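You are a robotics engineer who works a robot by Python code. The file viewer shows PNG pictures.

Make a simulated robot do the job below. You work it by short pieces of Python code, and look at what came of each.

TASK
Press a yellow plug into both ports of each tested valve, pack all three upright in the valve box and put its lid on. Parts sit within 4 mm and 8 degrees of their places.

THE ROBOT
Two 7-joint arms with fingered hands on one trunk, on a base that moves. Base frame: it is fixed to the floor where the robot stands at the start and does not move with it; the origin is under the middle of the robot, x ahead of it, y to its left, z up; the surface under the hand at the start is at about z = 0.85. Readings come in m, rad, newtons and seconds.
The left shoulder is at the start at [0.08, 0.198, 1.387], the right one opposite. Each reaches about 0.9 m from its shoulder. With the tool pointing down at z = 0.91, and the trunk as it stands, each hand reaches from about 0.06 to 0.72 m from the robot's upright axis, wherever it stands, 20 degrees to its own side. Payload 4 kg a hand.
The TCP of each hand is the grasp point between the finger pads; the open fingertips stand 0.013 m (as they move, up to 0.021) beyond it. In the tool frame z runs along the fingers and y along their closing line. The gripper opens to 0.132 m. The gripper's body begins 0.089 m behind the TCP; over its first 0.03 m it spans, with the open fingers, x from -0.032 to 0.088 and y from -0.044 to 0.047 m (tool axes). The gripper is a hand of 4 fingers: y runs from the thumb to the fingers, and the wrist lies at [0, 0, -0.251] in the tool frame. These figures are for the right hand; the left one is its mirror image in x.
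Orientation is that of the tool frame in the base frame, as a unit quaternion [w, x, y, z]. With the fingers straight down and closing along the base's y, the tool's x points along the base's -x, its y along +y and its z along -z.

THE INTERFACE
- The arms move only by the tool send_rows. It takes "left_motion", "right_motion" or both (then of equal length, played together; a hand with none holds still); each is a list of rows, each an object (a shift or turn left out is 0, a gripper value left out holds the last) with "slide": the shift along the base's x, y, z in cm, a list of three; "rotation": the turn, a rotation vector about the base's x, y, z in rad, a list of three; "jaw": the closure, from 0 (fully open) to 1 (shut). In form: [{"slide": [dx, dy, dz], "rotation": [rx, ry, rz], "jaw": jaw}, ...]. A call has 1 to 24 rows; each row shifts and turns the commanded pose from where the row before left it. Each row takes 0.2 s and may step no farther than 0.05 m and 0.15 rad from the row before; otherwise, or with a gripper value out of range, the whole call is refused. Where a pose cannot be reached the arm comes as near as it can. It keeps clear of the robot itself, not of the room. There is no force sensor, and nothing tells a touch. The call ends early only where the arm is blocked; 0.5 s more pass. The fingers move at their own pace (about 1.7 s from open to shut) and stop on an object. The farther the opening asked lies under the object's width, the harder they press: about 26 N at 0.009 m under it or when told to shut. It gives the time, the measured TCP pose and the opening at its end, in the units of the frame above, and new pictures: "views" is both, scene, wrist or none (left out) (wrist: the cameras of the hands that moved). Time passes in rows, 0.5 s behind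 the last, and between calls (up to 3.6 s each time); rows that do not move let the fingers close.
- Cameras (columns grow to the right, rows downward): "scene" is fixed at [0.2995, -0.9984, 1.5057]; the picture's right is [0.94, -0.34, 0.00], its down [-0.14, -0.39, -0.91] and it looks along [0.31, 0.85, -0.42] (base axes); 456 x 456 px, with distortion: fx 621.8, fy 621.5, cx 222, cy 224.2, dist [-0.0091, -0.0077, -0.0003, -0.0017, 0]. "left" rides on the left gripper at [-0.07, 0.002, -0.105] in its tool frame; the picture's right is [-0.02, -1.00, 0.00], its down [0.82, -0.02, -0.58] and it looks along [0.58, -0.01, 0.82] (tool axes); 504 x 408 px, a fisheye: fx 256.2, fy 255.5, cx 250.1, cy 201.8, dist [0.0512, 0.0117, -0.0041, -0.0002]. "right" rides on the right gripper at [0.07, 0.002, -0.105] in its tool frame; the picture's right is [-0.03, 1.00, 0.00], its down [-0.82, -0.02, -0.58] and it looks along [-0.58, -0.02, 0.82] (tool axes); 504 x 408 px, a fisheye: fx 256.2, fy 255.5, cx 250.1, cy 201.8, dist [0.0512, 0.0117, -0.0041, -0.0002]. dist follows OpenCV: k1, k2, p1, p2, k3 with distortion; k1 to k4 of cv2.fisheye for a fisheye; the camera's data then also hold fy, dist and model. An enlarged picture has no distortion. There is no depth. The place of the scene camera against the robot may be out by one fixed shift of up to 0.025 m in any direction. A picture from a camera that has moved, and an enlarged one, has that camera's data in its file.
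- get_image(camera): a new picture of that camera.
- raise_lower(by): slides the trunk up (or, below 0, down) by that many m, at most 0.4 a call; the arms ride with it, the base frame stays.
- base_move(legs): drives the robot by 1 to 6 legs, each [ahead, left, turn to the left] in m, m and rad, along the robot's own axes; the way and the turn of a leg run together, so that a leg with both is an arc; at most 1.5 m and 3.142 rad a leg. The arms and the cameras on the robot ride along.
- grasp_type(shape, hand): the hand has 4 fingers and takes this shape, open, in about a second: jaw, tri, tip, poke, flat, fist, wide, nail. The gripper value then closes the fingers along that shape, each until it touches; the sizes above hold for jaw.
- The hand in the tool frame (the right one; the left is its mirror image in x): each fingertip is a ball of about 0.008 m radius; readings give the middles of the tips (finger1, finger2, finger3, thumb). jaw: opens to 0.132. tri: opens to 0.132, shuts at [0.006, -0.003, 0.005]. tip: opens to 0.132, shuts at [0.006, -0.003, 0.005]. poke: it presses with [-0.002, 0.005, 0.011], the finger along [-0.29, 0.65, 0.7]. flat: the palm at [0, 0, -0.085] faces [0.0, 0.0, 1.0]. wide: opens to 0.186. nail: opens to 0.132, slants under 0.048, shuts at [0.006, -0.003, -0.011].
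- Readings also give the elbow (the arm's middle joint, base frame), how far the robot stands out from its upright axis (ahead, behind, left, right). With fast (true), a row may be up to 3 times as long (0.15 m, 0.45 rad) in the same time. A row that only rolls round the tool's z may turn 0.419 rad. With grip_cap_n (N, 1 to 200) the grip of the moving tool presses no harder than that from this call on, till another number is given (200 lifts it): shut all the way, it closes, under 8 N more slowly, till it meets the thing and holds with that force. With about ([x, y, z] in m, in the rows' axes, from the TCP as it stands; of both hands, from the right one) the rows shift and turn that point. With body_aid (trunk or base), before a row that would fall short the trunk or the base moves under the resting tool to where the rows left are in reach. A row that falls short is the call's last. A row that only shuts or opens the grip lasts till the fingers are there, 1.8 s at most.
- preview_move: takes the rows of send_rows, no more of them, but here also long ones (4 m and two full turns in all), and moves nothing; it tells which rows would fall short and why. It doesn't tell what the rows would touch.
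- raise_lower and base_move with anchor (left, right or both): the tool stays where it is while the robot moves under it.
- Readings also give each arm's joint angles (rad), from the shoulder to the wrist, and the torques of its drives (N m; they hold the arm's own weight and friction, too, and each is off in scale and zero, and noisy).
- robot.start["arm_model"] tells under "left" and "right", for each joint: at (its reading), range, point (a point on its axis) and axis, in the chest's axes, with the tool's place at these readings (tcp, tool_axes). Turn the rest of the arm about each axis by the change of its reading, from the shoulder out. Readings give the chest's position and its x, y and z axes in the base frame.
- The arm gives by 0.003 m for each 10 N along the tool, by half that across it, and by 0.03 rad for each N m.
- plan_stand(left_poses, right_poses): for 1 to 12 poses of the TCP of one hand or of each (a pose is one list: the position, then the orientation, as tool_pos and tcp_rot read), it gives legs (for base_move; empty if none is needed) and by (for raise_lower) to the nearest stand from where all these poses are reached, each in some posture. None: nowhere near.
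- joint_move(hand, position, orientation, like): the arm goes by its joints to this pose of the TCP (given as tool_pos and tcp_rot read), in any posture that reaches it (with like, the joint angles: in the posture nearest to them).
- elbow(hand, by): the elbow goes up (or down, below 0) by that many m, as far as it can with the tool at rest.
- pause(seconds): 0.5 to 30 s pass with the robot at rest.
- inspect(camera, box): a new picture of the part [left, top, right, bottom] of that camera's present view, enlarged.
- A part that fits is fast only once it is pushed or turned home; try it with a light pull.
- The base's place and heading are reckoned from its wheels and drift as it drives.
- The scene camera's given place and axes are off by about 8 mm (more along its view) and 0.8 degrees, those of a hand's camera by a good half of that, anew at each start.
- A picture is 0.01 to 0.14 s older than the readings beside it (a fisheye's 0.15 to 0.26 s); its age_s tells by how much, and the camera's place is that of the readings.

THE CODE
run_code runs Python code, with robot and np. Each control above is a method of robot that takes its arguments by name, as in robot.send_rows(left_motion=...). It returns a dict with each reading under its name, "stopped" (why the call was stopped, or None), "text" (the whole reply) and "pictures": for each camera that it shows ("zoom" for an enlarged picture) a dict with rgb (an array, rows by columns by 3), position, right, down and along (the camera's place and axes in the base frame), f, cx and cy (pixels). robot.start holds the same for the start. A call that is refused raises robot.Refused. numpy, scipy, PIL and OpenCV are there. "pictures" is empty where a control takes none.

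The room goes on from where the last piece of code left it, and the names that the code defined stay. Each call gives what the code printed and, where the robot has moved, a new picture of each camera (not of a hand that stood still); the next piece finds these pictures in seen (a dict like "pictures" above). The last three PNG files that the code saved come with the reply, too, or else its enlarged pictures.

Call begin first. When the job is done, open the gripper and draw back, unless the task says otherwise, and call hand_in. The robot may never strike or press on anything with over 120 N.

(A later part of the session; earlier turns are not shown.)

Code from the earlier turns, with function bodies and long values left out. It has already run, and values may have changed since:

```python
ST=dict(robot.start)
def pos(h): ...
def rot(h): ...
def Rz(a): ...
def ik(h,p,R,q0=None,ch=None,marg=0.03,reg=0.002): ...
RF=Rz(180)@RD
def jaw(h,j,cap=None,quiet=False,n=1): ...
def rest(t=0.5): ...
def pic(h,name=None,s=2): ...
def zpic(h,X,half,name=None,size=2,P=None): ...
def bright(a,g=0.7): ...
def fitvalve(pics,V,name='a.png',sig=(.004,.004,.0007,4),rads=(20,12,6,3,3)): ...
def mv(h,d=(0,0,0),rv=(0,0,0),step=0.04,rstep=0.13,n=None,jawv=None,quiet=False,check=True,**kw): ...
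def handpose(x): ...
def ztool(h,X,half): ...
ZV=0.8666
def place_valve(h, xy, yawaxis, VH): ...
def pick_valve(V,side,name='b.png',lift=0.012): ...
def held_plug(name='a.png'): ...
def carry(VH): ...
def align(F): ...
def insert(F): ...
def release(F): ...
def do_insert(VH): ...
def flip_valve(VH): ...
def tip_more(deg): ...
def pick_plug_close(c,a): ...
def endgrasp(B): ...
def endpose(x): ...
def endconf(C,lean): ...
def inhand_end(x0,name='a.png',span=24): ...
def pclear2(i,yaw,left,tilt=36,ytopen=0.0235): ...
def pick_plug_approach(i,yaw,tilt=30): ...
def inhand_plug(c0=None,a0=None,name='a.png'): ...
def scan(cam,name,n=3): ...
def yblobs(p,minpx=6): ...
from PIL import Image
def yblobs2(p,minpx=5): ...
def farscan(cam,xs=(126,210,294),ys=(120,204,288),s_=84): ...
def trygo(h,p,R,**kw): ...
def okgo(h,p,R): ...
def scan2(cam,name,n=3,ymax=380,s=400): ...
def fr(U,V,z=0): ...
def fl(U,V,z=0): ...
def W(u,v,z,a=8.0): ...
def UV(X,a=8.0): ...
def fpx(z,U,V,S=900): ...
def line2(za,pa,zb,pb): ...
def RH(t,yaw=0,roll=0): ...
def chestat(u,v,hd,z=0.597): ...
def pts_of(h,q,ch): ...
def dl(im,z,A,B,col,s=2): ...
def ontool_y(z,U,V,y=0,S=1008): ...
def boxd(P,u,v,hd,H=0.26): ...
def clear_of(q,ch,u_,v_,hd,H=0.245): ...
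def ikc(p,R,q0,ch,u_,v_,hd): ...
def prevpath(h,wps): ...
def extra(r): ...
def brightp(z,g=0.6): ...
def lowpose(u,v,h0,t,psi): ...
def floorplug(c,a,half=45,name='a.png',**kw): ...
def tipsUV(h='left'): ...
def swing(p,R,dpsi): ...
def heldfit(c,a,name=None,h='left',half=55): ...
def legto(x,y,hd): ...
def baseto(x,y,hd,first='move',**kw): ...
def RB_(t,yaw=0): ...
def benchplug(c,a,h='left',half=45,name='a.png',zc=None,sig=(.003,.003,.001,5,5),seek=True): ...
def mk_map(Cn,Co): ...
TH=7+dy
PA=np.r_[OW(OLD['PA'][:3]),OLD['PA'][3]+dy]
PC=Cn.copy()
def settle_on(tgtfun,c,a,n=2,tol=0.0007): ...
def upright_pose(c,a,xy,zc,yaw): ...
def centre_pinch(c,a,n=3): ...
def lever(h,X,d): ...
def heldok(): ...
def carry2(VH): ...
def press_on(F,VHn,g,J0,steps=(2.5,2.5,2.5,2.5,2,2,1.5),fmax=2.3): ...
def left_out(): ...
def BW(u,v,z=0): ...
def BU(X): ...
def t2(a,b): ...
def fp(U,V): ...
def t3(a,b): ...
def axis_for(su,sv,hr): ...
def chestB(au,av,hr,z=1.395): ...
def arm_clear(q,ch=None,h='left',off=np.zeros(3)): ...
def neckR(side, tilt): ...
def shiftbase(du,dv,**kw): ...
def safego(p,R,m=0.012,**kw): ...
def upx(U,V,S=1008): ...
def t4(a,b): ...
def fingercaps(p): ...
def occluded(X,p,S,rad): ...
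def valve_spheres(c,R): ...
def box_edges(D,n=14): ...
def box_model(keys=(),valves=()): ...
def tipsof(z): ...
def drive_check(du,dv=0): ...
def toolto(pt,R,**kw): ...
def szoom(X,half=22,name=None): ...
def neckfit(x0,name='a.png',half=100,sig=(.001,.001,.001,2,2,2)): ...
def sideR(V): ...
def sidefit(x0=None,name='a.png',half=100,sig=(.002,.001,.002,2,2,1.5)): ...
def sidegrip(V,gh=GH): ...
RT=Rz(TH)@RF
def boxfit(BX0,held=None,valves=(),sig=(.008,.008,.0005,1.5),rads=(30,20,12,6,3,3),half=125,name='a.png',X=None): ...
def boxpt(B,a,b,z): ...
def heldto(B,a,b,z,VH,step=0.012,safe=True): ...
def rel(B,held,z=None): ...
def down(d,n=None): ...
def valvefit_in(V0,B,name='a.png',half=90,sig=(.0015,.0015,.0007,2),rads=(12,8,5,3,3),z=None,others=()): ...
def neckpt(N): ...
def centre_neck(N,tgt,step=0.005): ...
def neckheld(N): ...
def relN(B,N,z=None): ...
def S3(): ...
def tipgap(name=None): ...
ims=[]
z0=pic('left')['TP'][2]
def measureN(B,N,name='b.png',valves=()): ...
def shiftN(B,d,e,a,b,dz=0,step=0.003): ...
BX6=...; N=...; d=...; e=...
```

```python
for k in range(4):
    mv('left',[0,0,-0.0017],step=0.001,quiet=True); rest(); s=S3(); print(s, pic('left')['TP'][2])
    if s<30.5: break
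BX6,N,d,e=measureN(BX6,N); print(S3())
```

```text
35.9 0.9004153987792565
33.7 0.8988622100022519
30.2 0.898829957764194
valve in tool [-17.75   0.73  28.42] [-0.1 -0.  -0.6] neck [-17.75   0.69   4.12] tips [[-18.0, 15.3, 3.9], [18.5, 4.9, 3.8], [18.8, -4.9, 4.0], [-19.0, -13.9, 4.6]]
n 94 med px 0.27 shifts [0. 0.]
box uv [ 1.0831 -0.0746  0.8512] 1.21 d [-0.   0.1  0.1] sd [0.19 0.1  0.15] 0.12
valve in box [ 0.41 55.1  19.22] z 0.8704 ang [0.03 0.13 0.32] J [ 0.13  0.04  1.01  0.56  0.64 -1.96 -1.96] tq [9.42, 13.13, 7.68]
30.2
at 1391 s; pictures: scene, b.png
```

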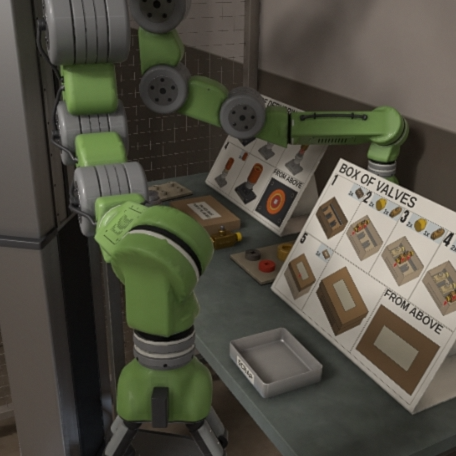

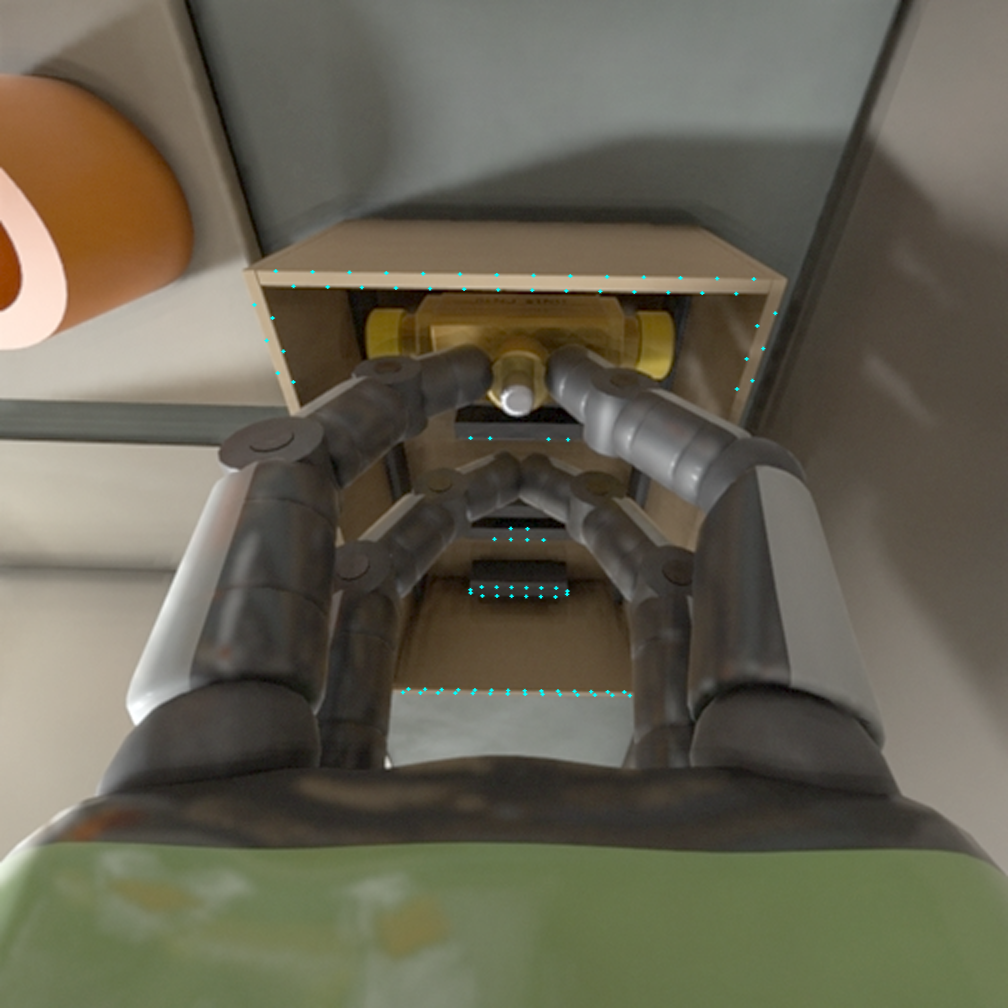

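```python
jaw('left',0.88,quiet=True); jaw('left',0.83,n=2); rest()
mv('left',[0,0,0.02],step=0.004,quiet=True); mv('left',Rz(TH)@[0,-0.025,0.04],step=0.012,quiet=True); rest()
VL=np.r_[boxpt(BX6,0,0.055,BX6[2]+0.019),BX6[3]]
BX7=boxfit(BX6,valves=[(VL[:3],Rz(VL[3]))],sig=(.002,.002,.0005,1),rads=(12,8,5,3,3),half=160,name='b.png')
VL=valvefit_in(VL,BX7,half=80)
```

```text
jaw 0.83 0.0224 [[-0.0183, 0.0173, 0.0026], [0.0185, 0.006, 0.0011], [0.0176, -0.0067, 0.0016], [-0.0191, -0.0215, 0.0051]]
n 142 med px 0.29 shifts [0. 0.]
box uv [ 1.0827 -0.0734  0.8512] 1.24 d [-0.6  1.2 -0. ] sd [0.13 0.07 0.16] 0.11
valve in box [-0.84 54.87 19.28] yaw 0.51 sd [0.05 0.05 0.28] neck in tool [-43.94   1.34  63.62]
at 1396 s; pictures: scene, left, b.png, a.png
```

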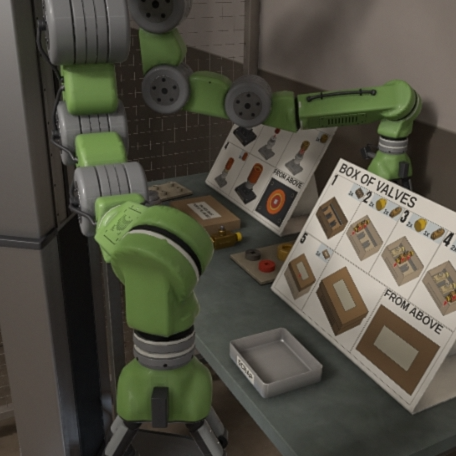

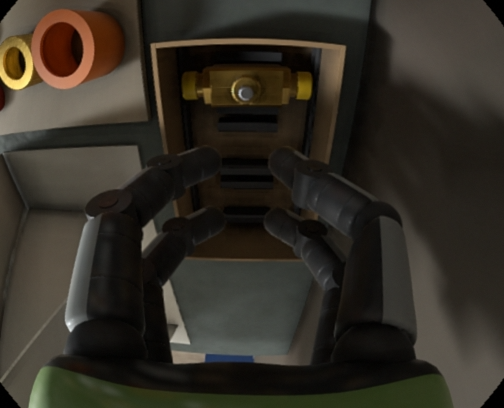

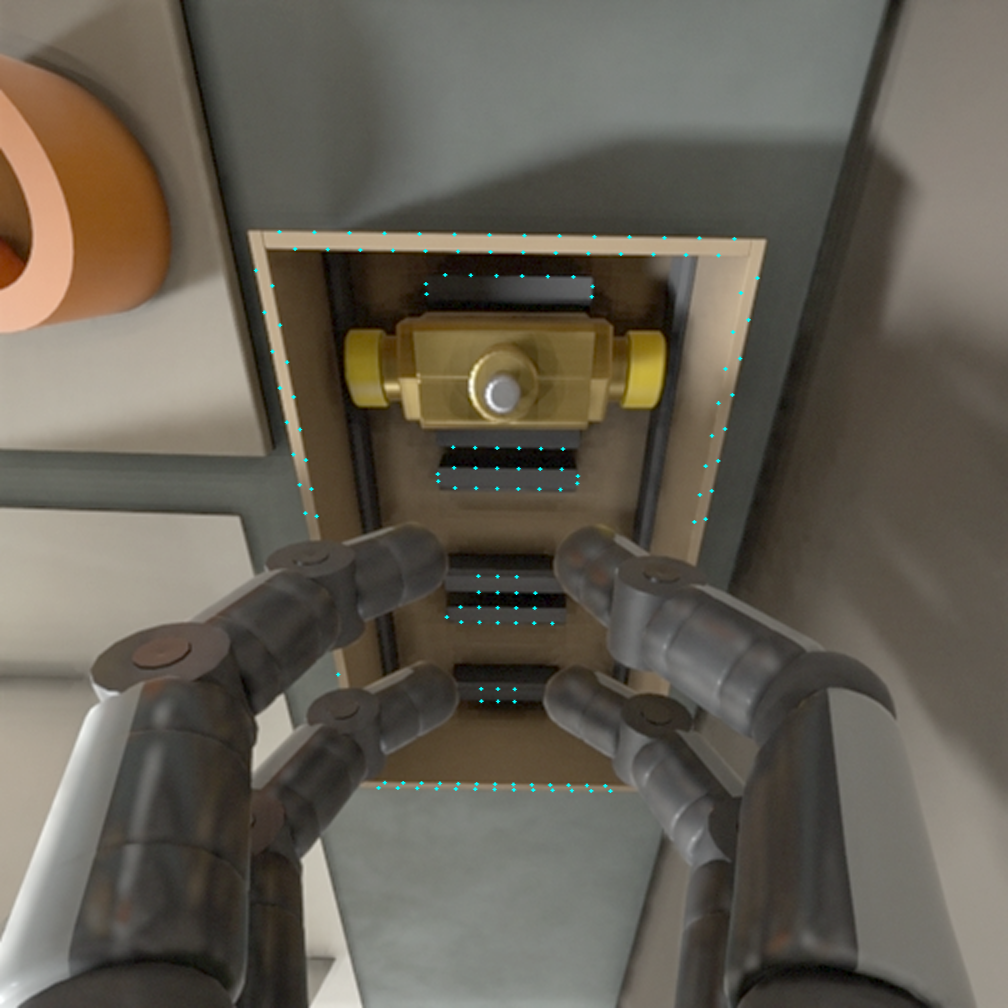

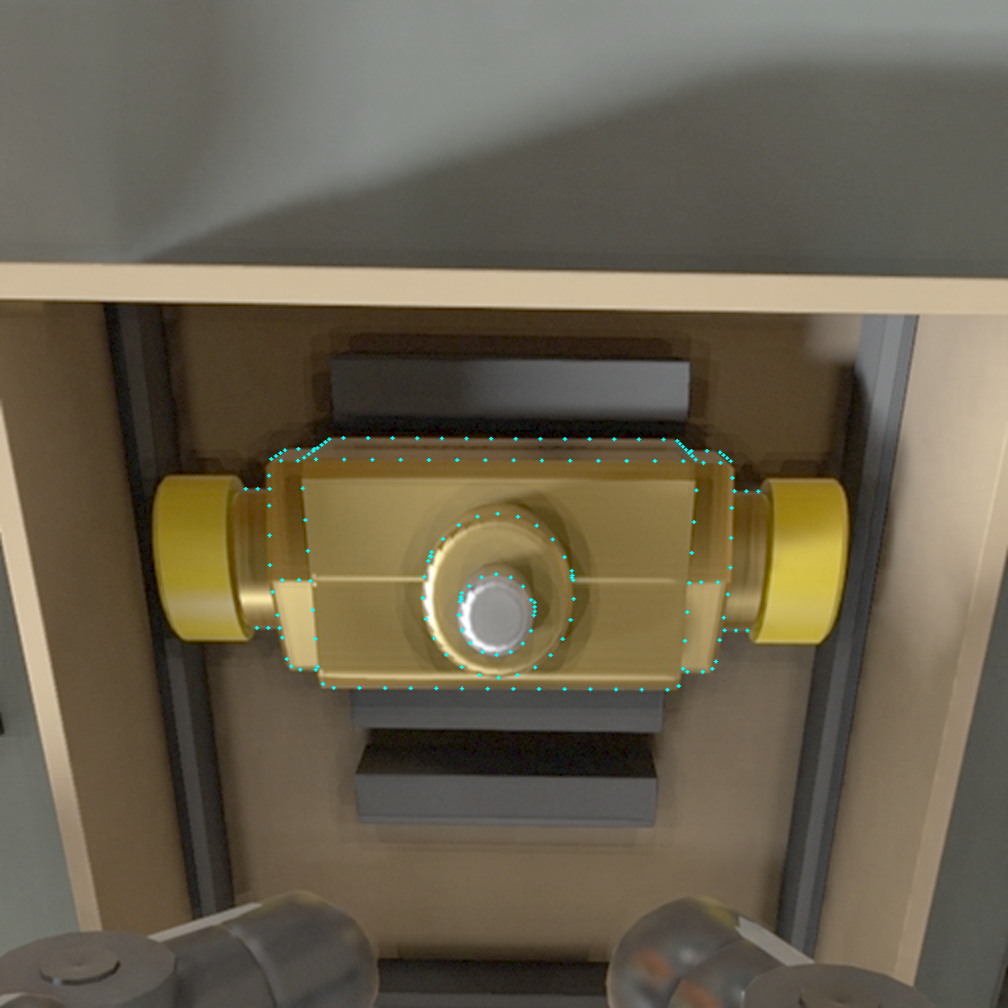

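```python
q0=np.array(ST['left_joint angles']); PINF=np.array([0.018,0,0.005])
Rn=Rz(BX7[3]-90)@RF; Rs=Rz(BX7[3])@RF
for nm,p,R in [('side hover',boxpt(BX7,0,-0.0275,0.957),Rs),('side',boxpt(BX7,0,-0.0275,0.897),Rs),('neck plat',boxpt(BX7,0,-0.0275,0.91)-Rn@PINF,Rn),('neck slot',boxpt(BX7,0,-0.055,0.894)-Rn@PINF,Rn),('mid',boxpt(BX7,0,0,0.884),Rs)]:
    q,e=ik('left',p,R,q0); print(nm,np.round(q,2),round(e,5),arm_clear(q))
safego(BW(1.075,-0.03,0.975),RT,step=0.03,rstep=0.13)
safego(BW(1.07,0.02,0.975),RT,step=0.03)
print(BU(PA[:3]),BU(PC[:3]))
assert drive_check(-0.37)>0.015
shiftbase(-0.37,0); jaw('left',0.62,cap=200); print(BU(pos('left')))
```

```text
side hover [ 0.02  0.22  1.16  0.22  0.64 -1.95 -0.28] 0.0 [0.152 0.08  0.042 0.036 0.057]
side [ 0.02  0.26  0.96  0.27  0.56 -1.79 -0.36] 0.0 [0.136 0.06  0.038 0.036 0.087]
neck plat [ 0.05  0.17  0.97  0.45  0.63 -1.94 -1.88] 0.0 [0.145 0.072 0.042 0.036 0.069]
neck slot [ 0.    0.29  0.82  0.42  0.6  -1.87 -1.88] 0.0 [0.126 0.05  0.031 0.035 0.068]
mid [ 0.06  0.17  1.    0.31  0.56 -1.78 -0.41] 0.0 [0.148 0.076 0.042 0.036 0.093]
left pos [1.0637 0.1502 0.974 ] open 0.0214 J [ 0.13 -0.09  1.45  0.32  0.7  -2.08 -0.34] perr [-1.2  0.5 -1. ] rerr [-0.01  0.11  0.04]
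  clear [0.195 0.126 0.053 0.046 0.061]
left pos [1.0523 0.1975 0.9774] open 0.0214 J [ 0.22 -0.24  1.53  0.44  0.75 -2.15 -0.39] perr [ 0.6 -0.7  2.4] rerr [-0.11 -0.01 -0.08]
  clear [0.218 0.154 0.058 0.049 0.096]
[0.7887 0.1454 0.8678] [0.6641 0.1984 0.8664]
drive clearance 0.049
base [0.0975, 0.1128] -27.7 [] None
jaw 0.62 0.0497 [[-0.0182, 0.0328, 0.0061], [0.0174, 0.0332, 0.0052], [0.0177, -0.0327, 0.0055], [-0.0183, -0.0325, 0.0054]]
[0.6949 0.0179 0.9765]
at 1404 s; pictures: scene, right, left
```

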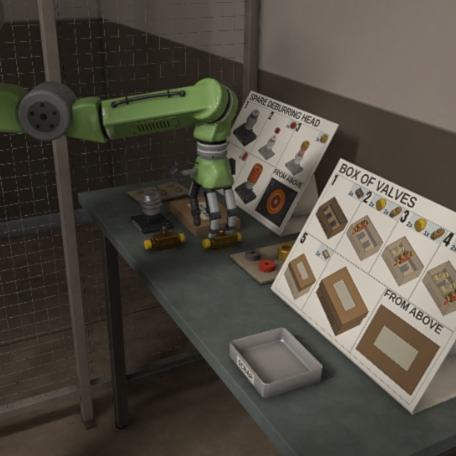

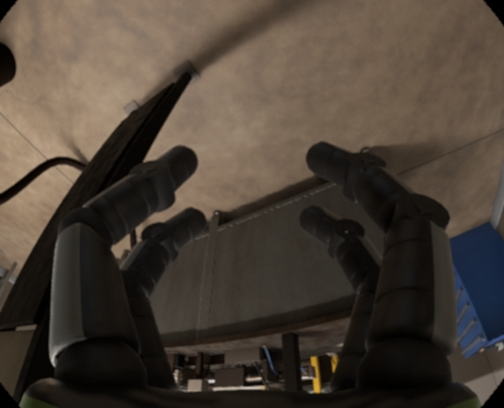

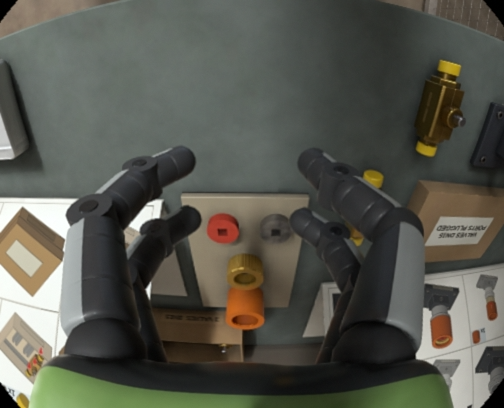

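```python
safego(np.array(PA[:3])+[0,0.005,0.085],sideR(PA),step=0.03); rest()
z=zpic('left',PA[:3],85); PA1=fitvalve([z],PA,rads=(35,20,10,5,3,3),sig=(.007,.007,.0007,4)); print(BU(PA1[:3]))
```

```text
left pos [0.7513 0.2804 0.9523] open 0.0501 J [ 0.55  0.09  1.2   0.37  0.69 -2.04 -0.78] perr [-2.1  0.5 -0.5] rerr [-0.36  0.2  -0.21]
  clear [0.445 0.371 0.247 0.174 0.273]
n 146 med px 0.56 shifts [0. 0.]
valve [  0.7503   0.2792   0.8687 190.4639] d [-3.1     4.3634  0.9243]
[0.7863 0.1502 0.8687]
at 1406 s; pictures: scene, left, a.png
```

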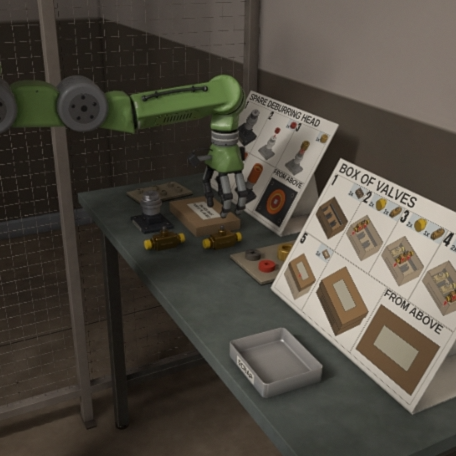

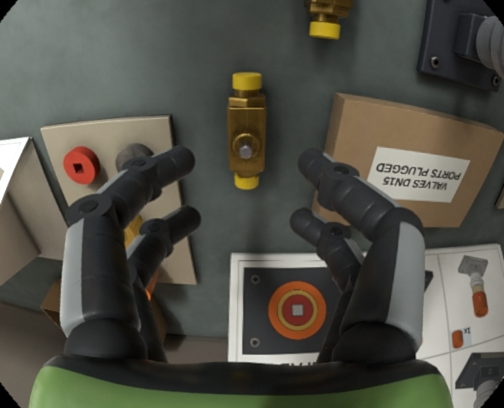

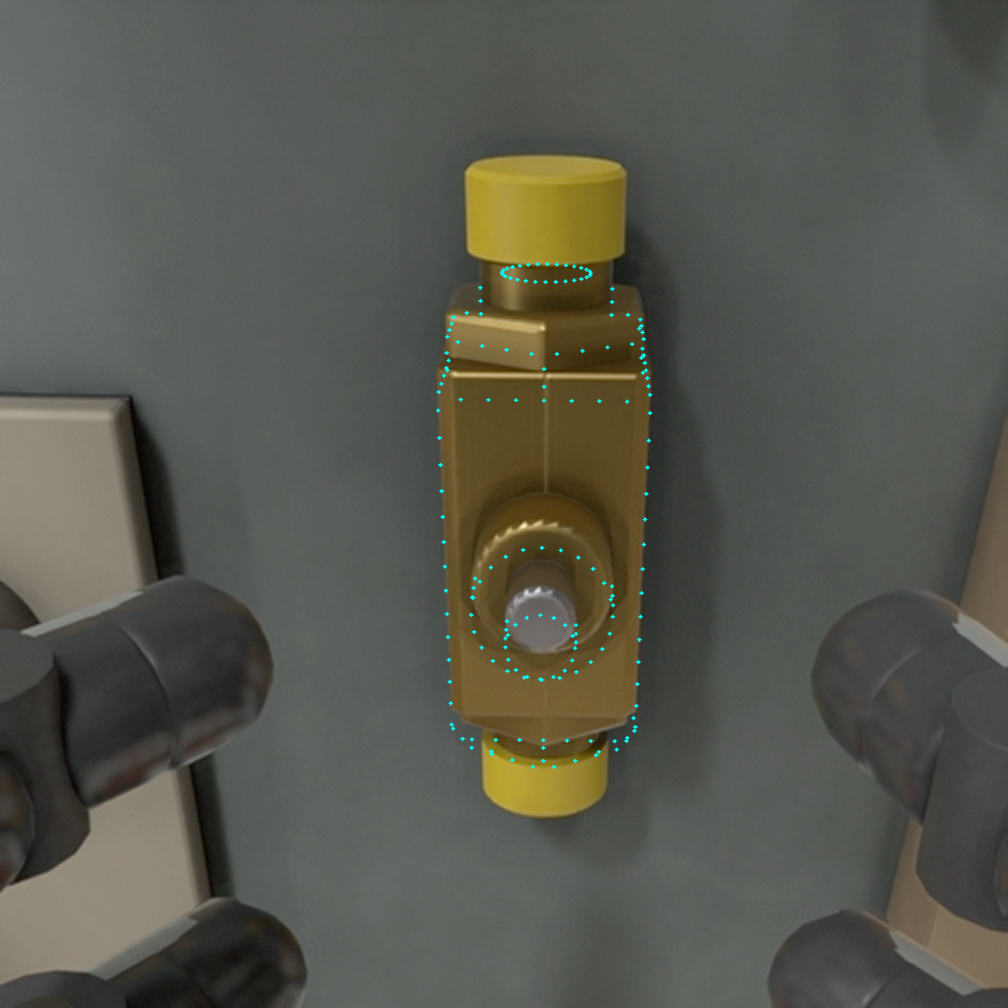

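```python
V=PA1.copy(); V[:3]+=BW(-0.003,0); V[2]=ZV
PA2=fitvalve([z],V,rads=(10,6,3,3),sig=(.002,.002,.0005,2)); print(BU(PA2[:3]))
```

```text
n 139 med px 0.31 shifts [0. 0.]
valve [  0.7473   0.2787   0.867  190.4081] d [-0.014  -0.0345  0.4067]
[0.7833 0.1502 0.867 ]
at 1406 s; pictures: a.png
```

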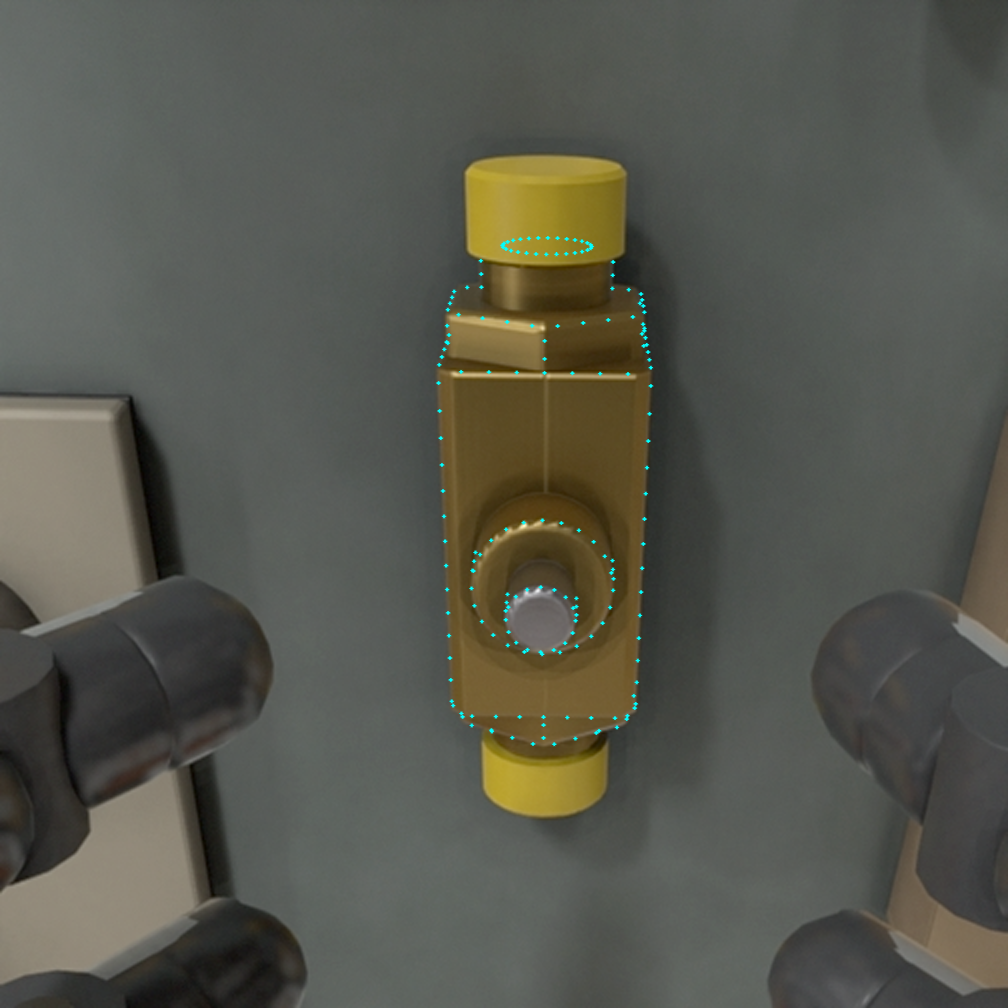

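```python
jaw('left',0.67,n=2,quiet=True)
VH=sidegrip(PA2)
rest(2); VH=sidefit(VH)
```

```text
TP [ 0.0013  0.0002 -0.0004]
jaw 1 0.0231 [[-0.0178, 0.0193, 0.0054], [0.0182, 0.0195, 0.0044], [0.0177, -0.0187, 0.0052], [-0.019, -0.0185, 0.0049]]
valve in tool [-0.46  0.08 11.37] [ 0.   0.3 -0.3] sd [0.14 0.06 0.17] [0.2 0.2 0.1] open 0.0231
valve in tool [-0.63  0.06 11.31] [ 0.   0.1 -0.3] sd [0.14 0.06 0.17] [0.2 0.2 0.1] open 0.0231
at 1416 s; pictures: scene, left, a.png
```

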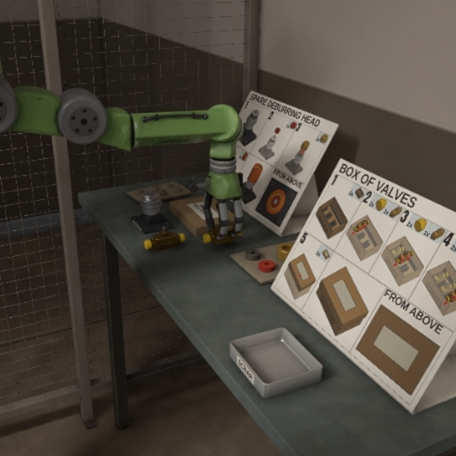

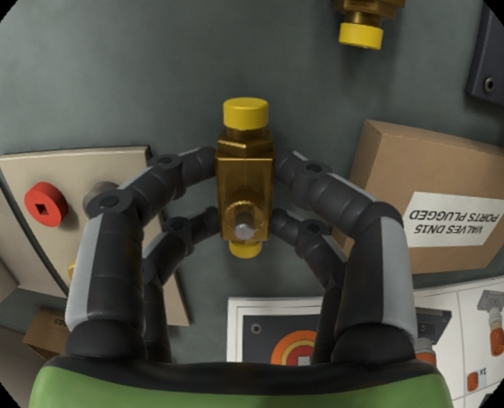

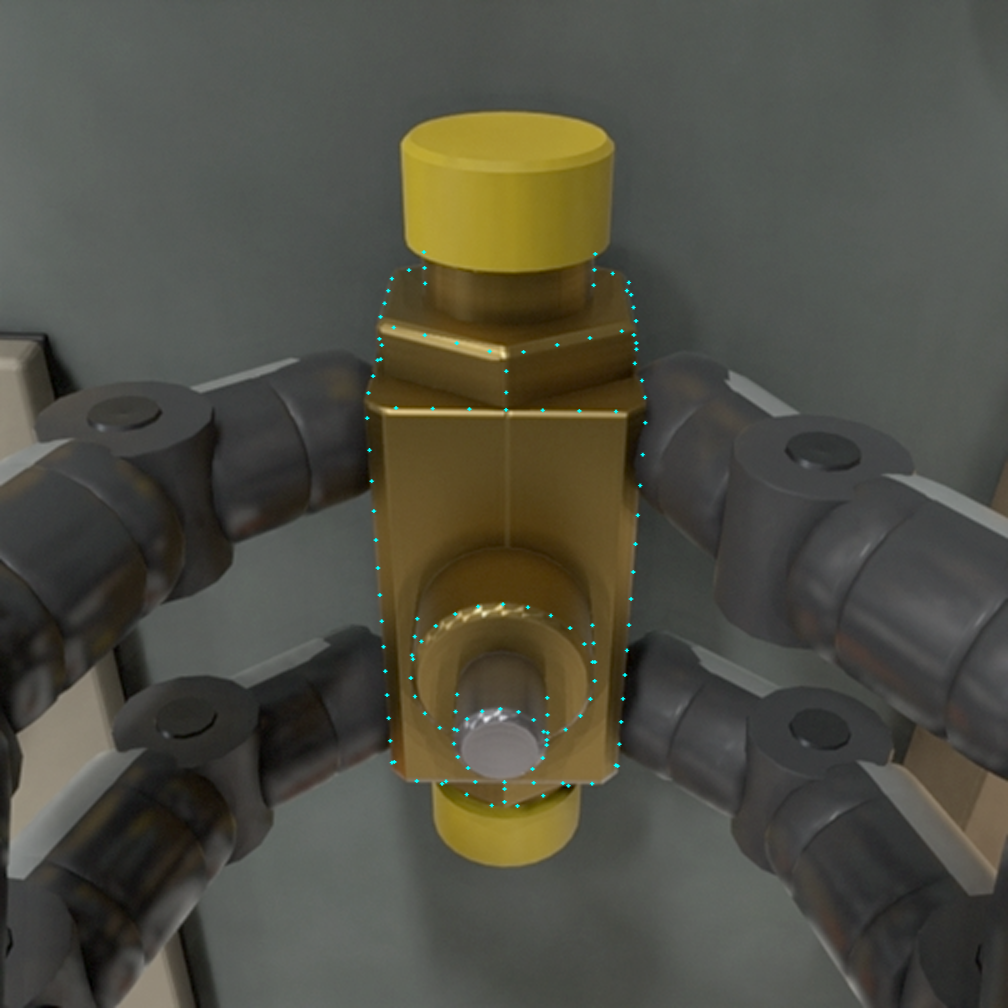

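```python
mv('left',[0,0,0.08],step=0.012,quiet=True)
safego(BW(0.70,0.02,0.975),RT,step=0.015,rstep=0.08)
VH=sidefit(VH,None)
assert drive_check(0.365)>0.015
shiftbase(0.365,0); rest()
VH=sidefit(VH,None); print(BU(pos('left')))
def packed(B,bs): return [(boxpt(B,0,b,B[2]+0.019),Rz(B[3])) for b in bs]
BX1=boxfit(BX7,handpose(VH),valves=packed(BX7,[0.055]))
```

```text
left pos [0.6882 0.1364 0.9757] open 0.0233 J [ 0.23 -0.22  1.52  0.43  0.74 -2.14 -0.41] perr [ 1.3 -0.1  0.7] rerr [ 0.12 -0.1  -0.08]
  clear [0.475 0.39  0.233 0.154 0.259]
valve in tool [-0.29  0.11 11.66] [ 0.1 -0.4 -0.1] sd [0.14 0.06 0.16] [0.2 0.2 0.1] open 0.0233
drive clearance 0.048
base [0.4594, 0.1665] -28.0 [] None
valve in tool [-0.6   0.09 11.32] [-0.1 -0.  -0.4] sd [0.14 0.06 0.17] [0.2 0.2 0.1] open 0.0236
[1.0721 0.0169 0.9728]
n 131 med px 0.24 shifts [0. 0.]
box uv [ 1.0805 -0.0724  0.8499] 1.34 d [-2.3  0.6 -1.2] sd [0.11 0.2  0.25] 0.08
at 1424 s; pictures: scene, right, left, a.png
```

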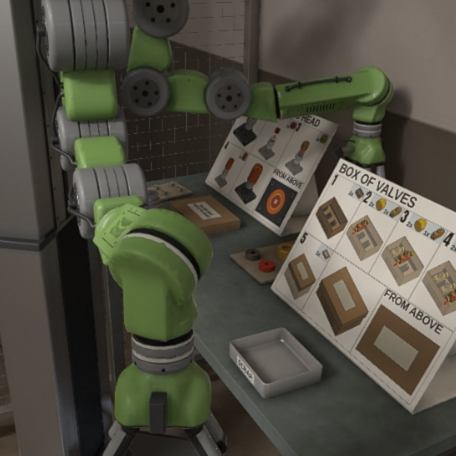

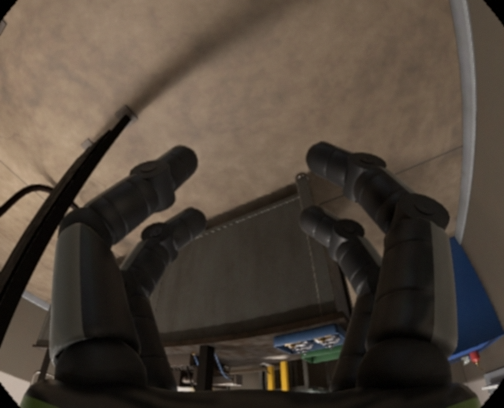

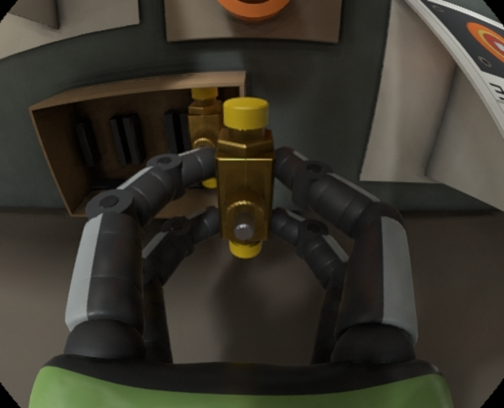

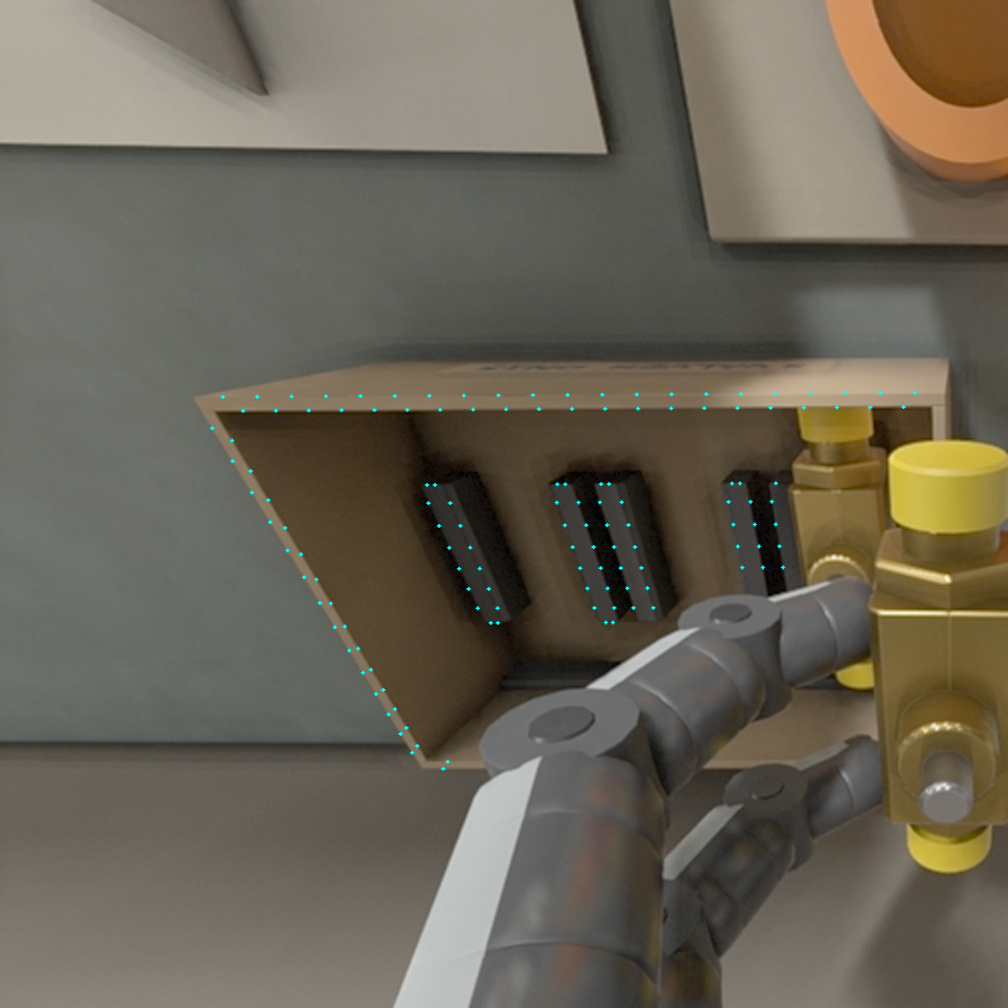

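```python
def measureS(B,VH,bs,name=None,half=180,sig=(.001,.001,.0004,.5)):
    VH=sidefit(VH,None); B=boxfit(B,handpose(VH),valves=packed(B,bs),sig=sig,rads=(10,6,3,3),half=half,name=name); d,e=rel(B,handpose(VH)); print(S3(),arm_clear(np.array(ST['left_joint angles']))); return B,VH,d,e
heldto(BX1,0,-0.0275,0.948,VH)
BX2,VH,d,e=measureS(BX1,VH,[0.055],sig=(.002,.002,.0007,1),half=160)
assert abs(d[0])<0.003 and abs(d[1]+0.0275)<0.003
heldto(BX2,0,-0.0275,0.912,VH,step=0.008)
BX3,VH,d,e=measureS(BX2,VH,[0.055],name='a.png')
```

```text
valve in tool [-0.64  0.15 11.31] [-0.3 -0.2 -0.4] sd [0.13 0.06 0.16] [0.2 0.2 0.1] open 0.0233
n 104 med px 0.23 shifts [0. 0.]
box uv [ 1.0795 -0.0715  0.8511] 1.38 d [-1.2  0.7  1.1] sd [0.08 0.1  0.18] 0.08
valve in box [  1.79 -28.64  96.32] z 0.9474 ang [-0.23  0.14 -0.  ] J [ 0.03  0.19  1.18  0.25  0.65 -1.98 -0.28] tq [12.09, 16.23, 9.64]
38.0 [0.153 0.079 0.046 0.039 0.051]
valve in tool [-0.72  0.13 11.23] [-0.2 -0.2 -0.3] sd [0.12 0.06 0.16] [0.2 0.2 0.1] open 0.0233
n 102 med px 0.21 shifts [0. 0.]
box uv [ 1.0797 -0.0715  0.8504] 1.22 d [ 0.2  0.  -0.7] sd [0.08 0.12 0.14] 0.09
valve in box [  0.22 -27.82  60.  ] z 0.9104 ang [ 0.3   0.05 -0.04] J [ 0.03  0.2   1.08  0.27  0.6  -1.88 -0.33] tq [12.6, 16.16, 9.56]
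38.3 [0.144 0.067 0.045 0.041 0.069]
at 1430 s; pictures: scene, left, a.png
```

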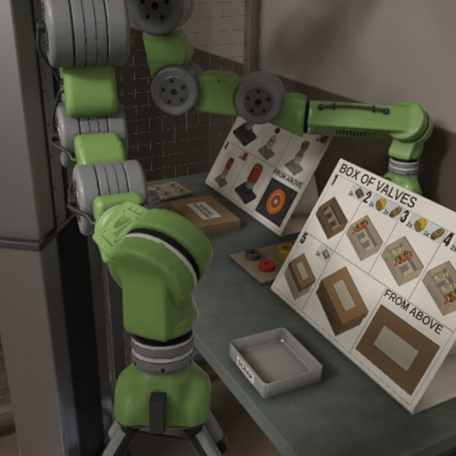

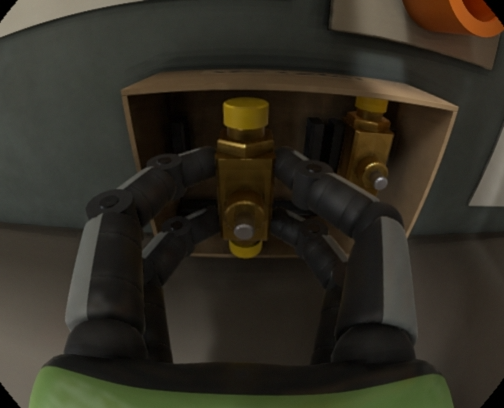

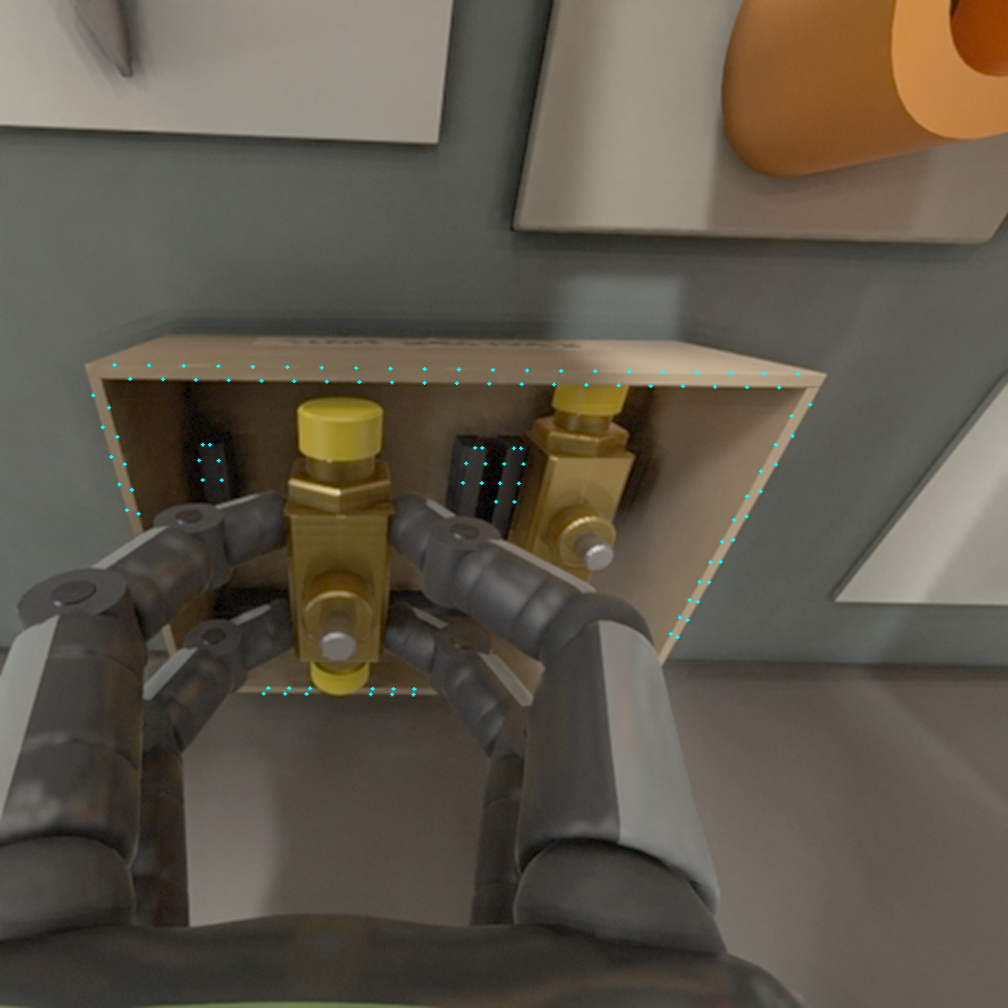

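```python
mv('left',Rz(BX3[3])@[0,0.0003,-(d[2]-0.038)],step=0.005,quiet=True); rest()
BX4,VH,d,e=measureS(BX3,VH,[0.055]); s0=S3()
for k in range(6):
    mv('left',[0,0,-0.0017],step=0.001,quiet=True); rest(); s=S3(); print(s, pic('left')['TP'][2])
    if s<s0-4.0: break
BX4,VH,d,e=measureS(BX4,VH,[0.055],name='a.png')
```

```text
valve in tool [-0.89  0.14 11.06] [-0.3 -0.2 -0.4] sd [0.14 0.06 0.16] [0.2 0.2 0.1] open 0.0233
n 99 med px 0.27 shifts [0. 0.]
box uv [ 1.0801 -0.0724  0.8513] 1.32 d [ 0.6 -0.8  0.9] sd [0.07 0.12 0.11] 0.08
valve in box [ -0.97 -26.39  38.65] z 0.89 ang [ 0.27  0.12 -0.05] J [ 0.03  0.21  1.02  0.28  0.56 -1.83 -0.35] tq [12.08, 15.92, 9.62]
37.6 [0.14  0.062 0.036 0.042 0.078]
37.8 0.8993414584018762
37.7 0.8989380681534683
36.5 0.8974634547143614
31.8 0.8972220518801722
valve in tool [-0.78 -0.02 10.75] [-0.6 -0.1  0. ] sd [0.14 0.06 0.16] [0.2 0.2 0.1] open 0.0233
n 101 med px 0.23 shifts [0. 0.]
box uv [ 1.0796 -0.0719  0.8516] 1.36 d [-0.6  0.4  0.3] sd [0.07 0.12 0.1 ] 0.08
valve in box [ -0.81 -26.98  34.85] z 0.8865 ang [-0.02 -0.   -0.45] J [ 0.02  0.22  1.    0.27  0.56 -1.81 -0.36] tq [10.58, 13.48, 7.78]
31.8 [0.139 0.061 0.033 0.044 0.079]
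at 1436 s; pictures: scene, left, a.png
```

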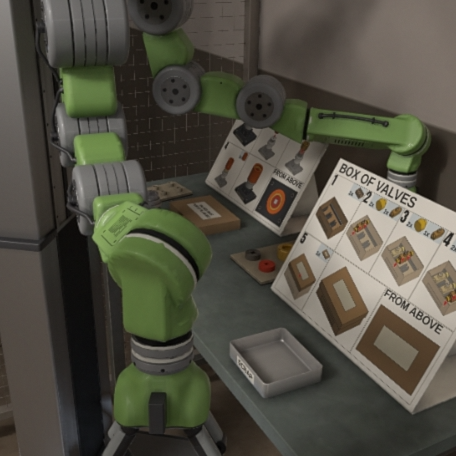

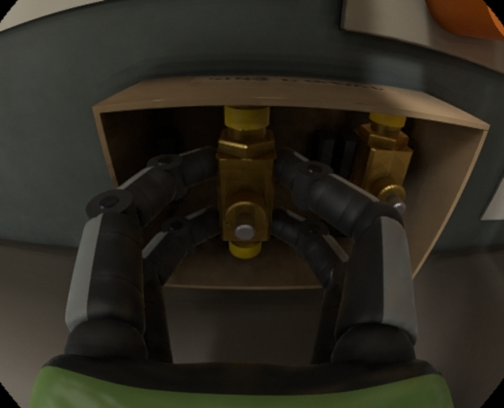

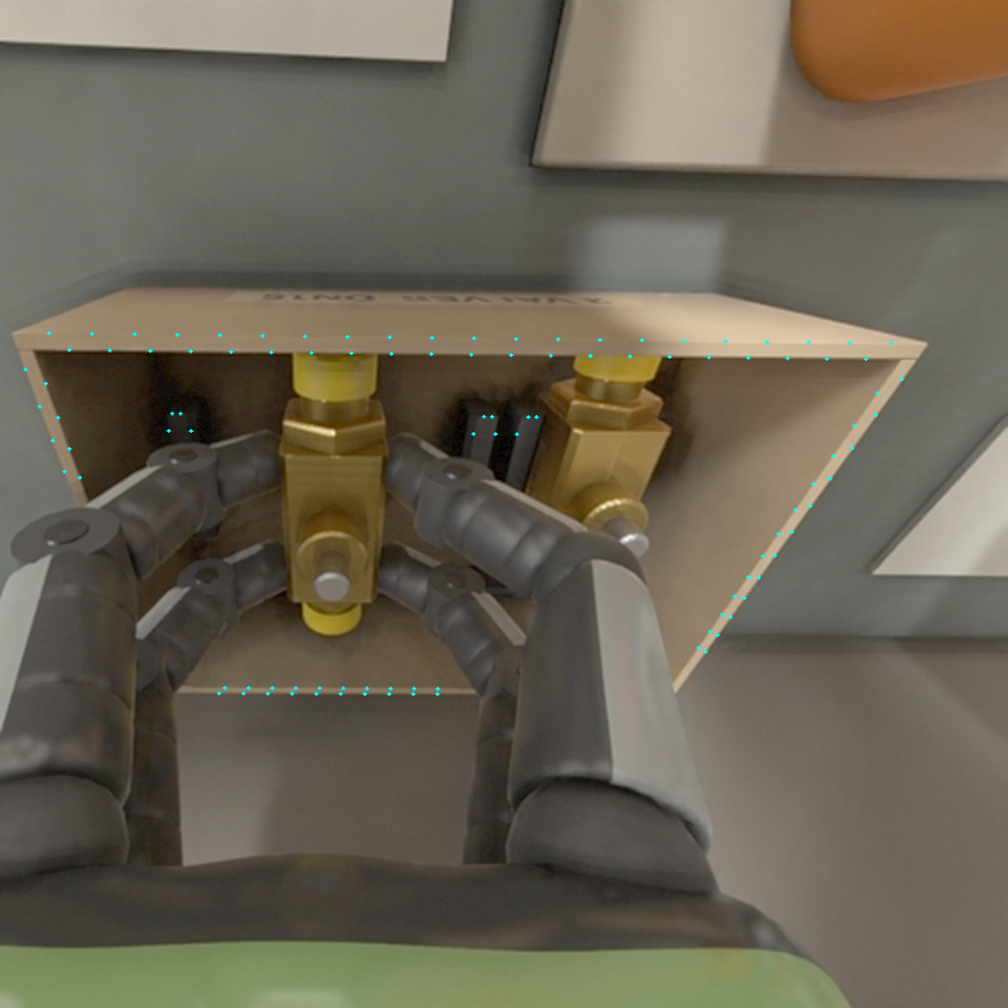

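```python
jaw('left',0.80,quiet=True); jaw('left',0.755,n=2); rest()
mv('left',[0,0,0.02],step=0.005,quiet=True); mv('left',[0,0,0.04],step=0.012,quiet=True); rest()
V1=np.r_[boxpt(BX4,d[0],d[1],BX4[2]+0.0343),BX4[3]]
V1=valvefit_in(V1,BX4,name=None)
jaw('left',0.81,n=3)
Rn=Rz(V1[3]-90)@RF
safego(V1[:3]+[0,0,0.060]-Rn@PINF,Rn,step=0.02,rstep=0.12); rest()
BX5=boxfit(BX4,valves=[(V1[:3],Rz(V1[3]))]+packed(BX4,[0.055]),sig=(.002,.002,.0005,1),rads=(12,8,5,3,3),half=160,name='b.png')
V2=valvefit_in(V1,BX5)
```

```text
jaw 0.755 0.0317 [[-0.018, 0.0239, 0.0047], [0.0182, 0.0245, 0.0045], [0.0179, -0.0245, 0.0053], [-0.0171, -0.0249, 0.0051]]
valve in box [  0.01 -28.02  35.08] yaw -0.38 sd [0.12 0.04 0.26] neck in tool [-0.5   0.59 43.93]
jaw 0.81 0.0259 [[-0.0185, 0.0198, 0.0055], [0.0183, 0.02, 0.0053], [0.0183, -0.0204, 0.0057], [-0.0186, -0.0204, 0.0052]]
left pos [1.0776 0.1014 0.9528] open 0.0259 J [ 0.06  0.13  1.07  0.5   0.72 -2.1  -1.81] perr [-0.9  2.   1.1] rerr [ 0.15  0.18 -0.12]
  clear [0.152 0.079 0.048 0.042 0.075]
n 119 med px 0.14 shifts [0. 0.]
box uv [ 1.0807 -0.071   0.8507] 1.47 d [ 0.9  1.  -0.9] sd [0.1  0.05 0.14] 0.09
valve in box [ -0.4  -26.61  35.19] yaw -0.51 sd [0.06 0.18 0.31] neck in tool [17.17 -0.23 39.65]
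at 1447 s; pictures: scene, left, b.png, a.png
```

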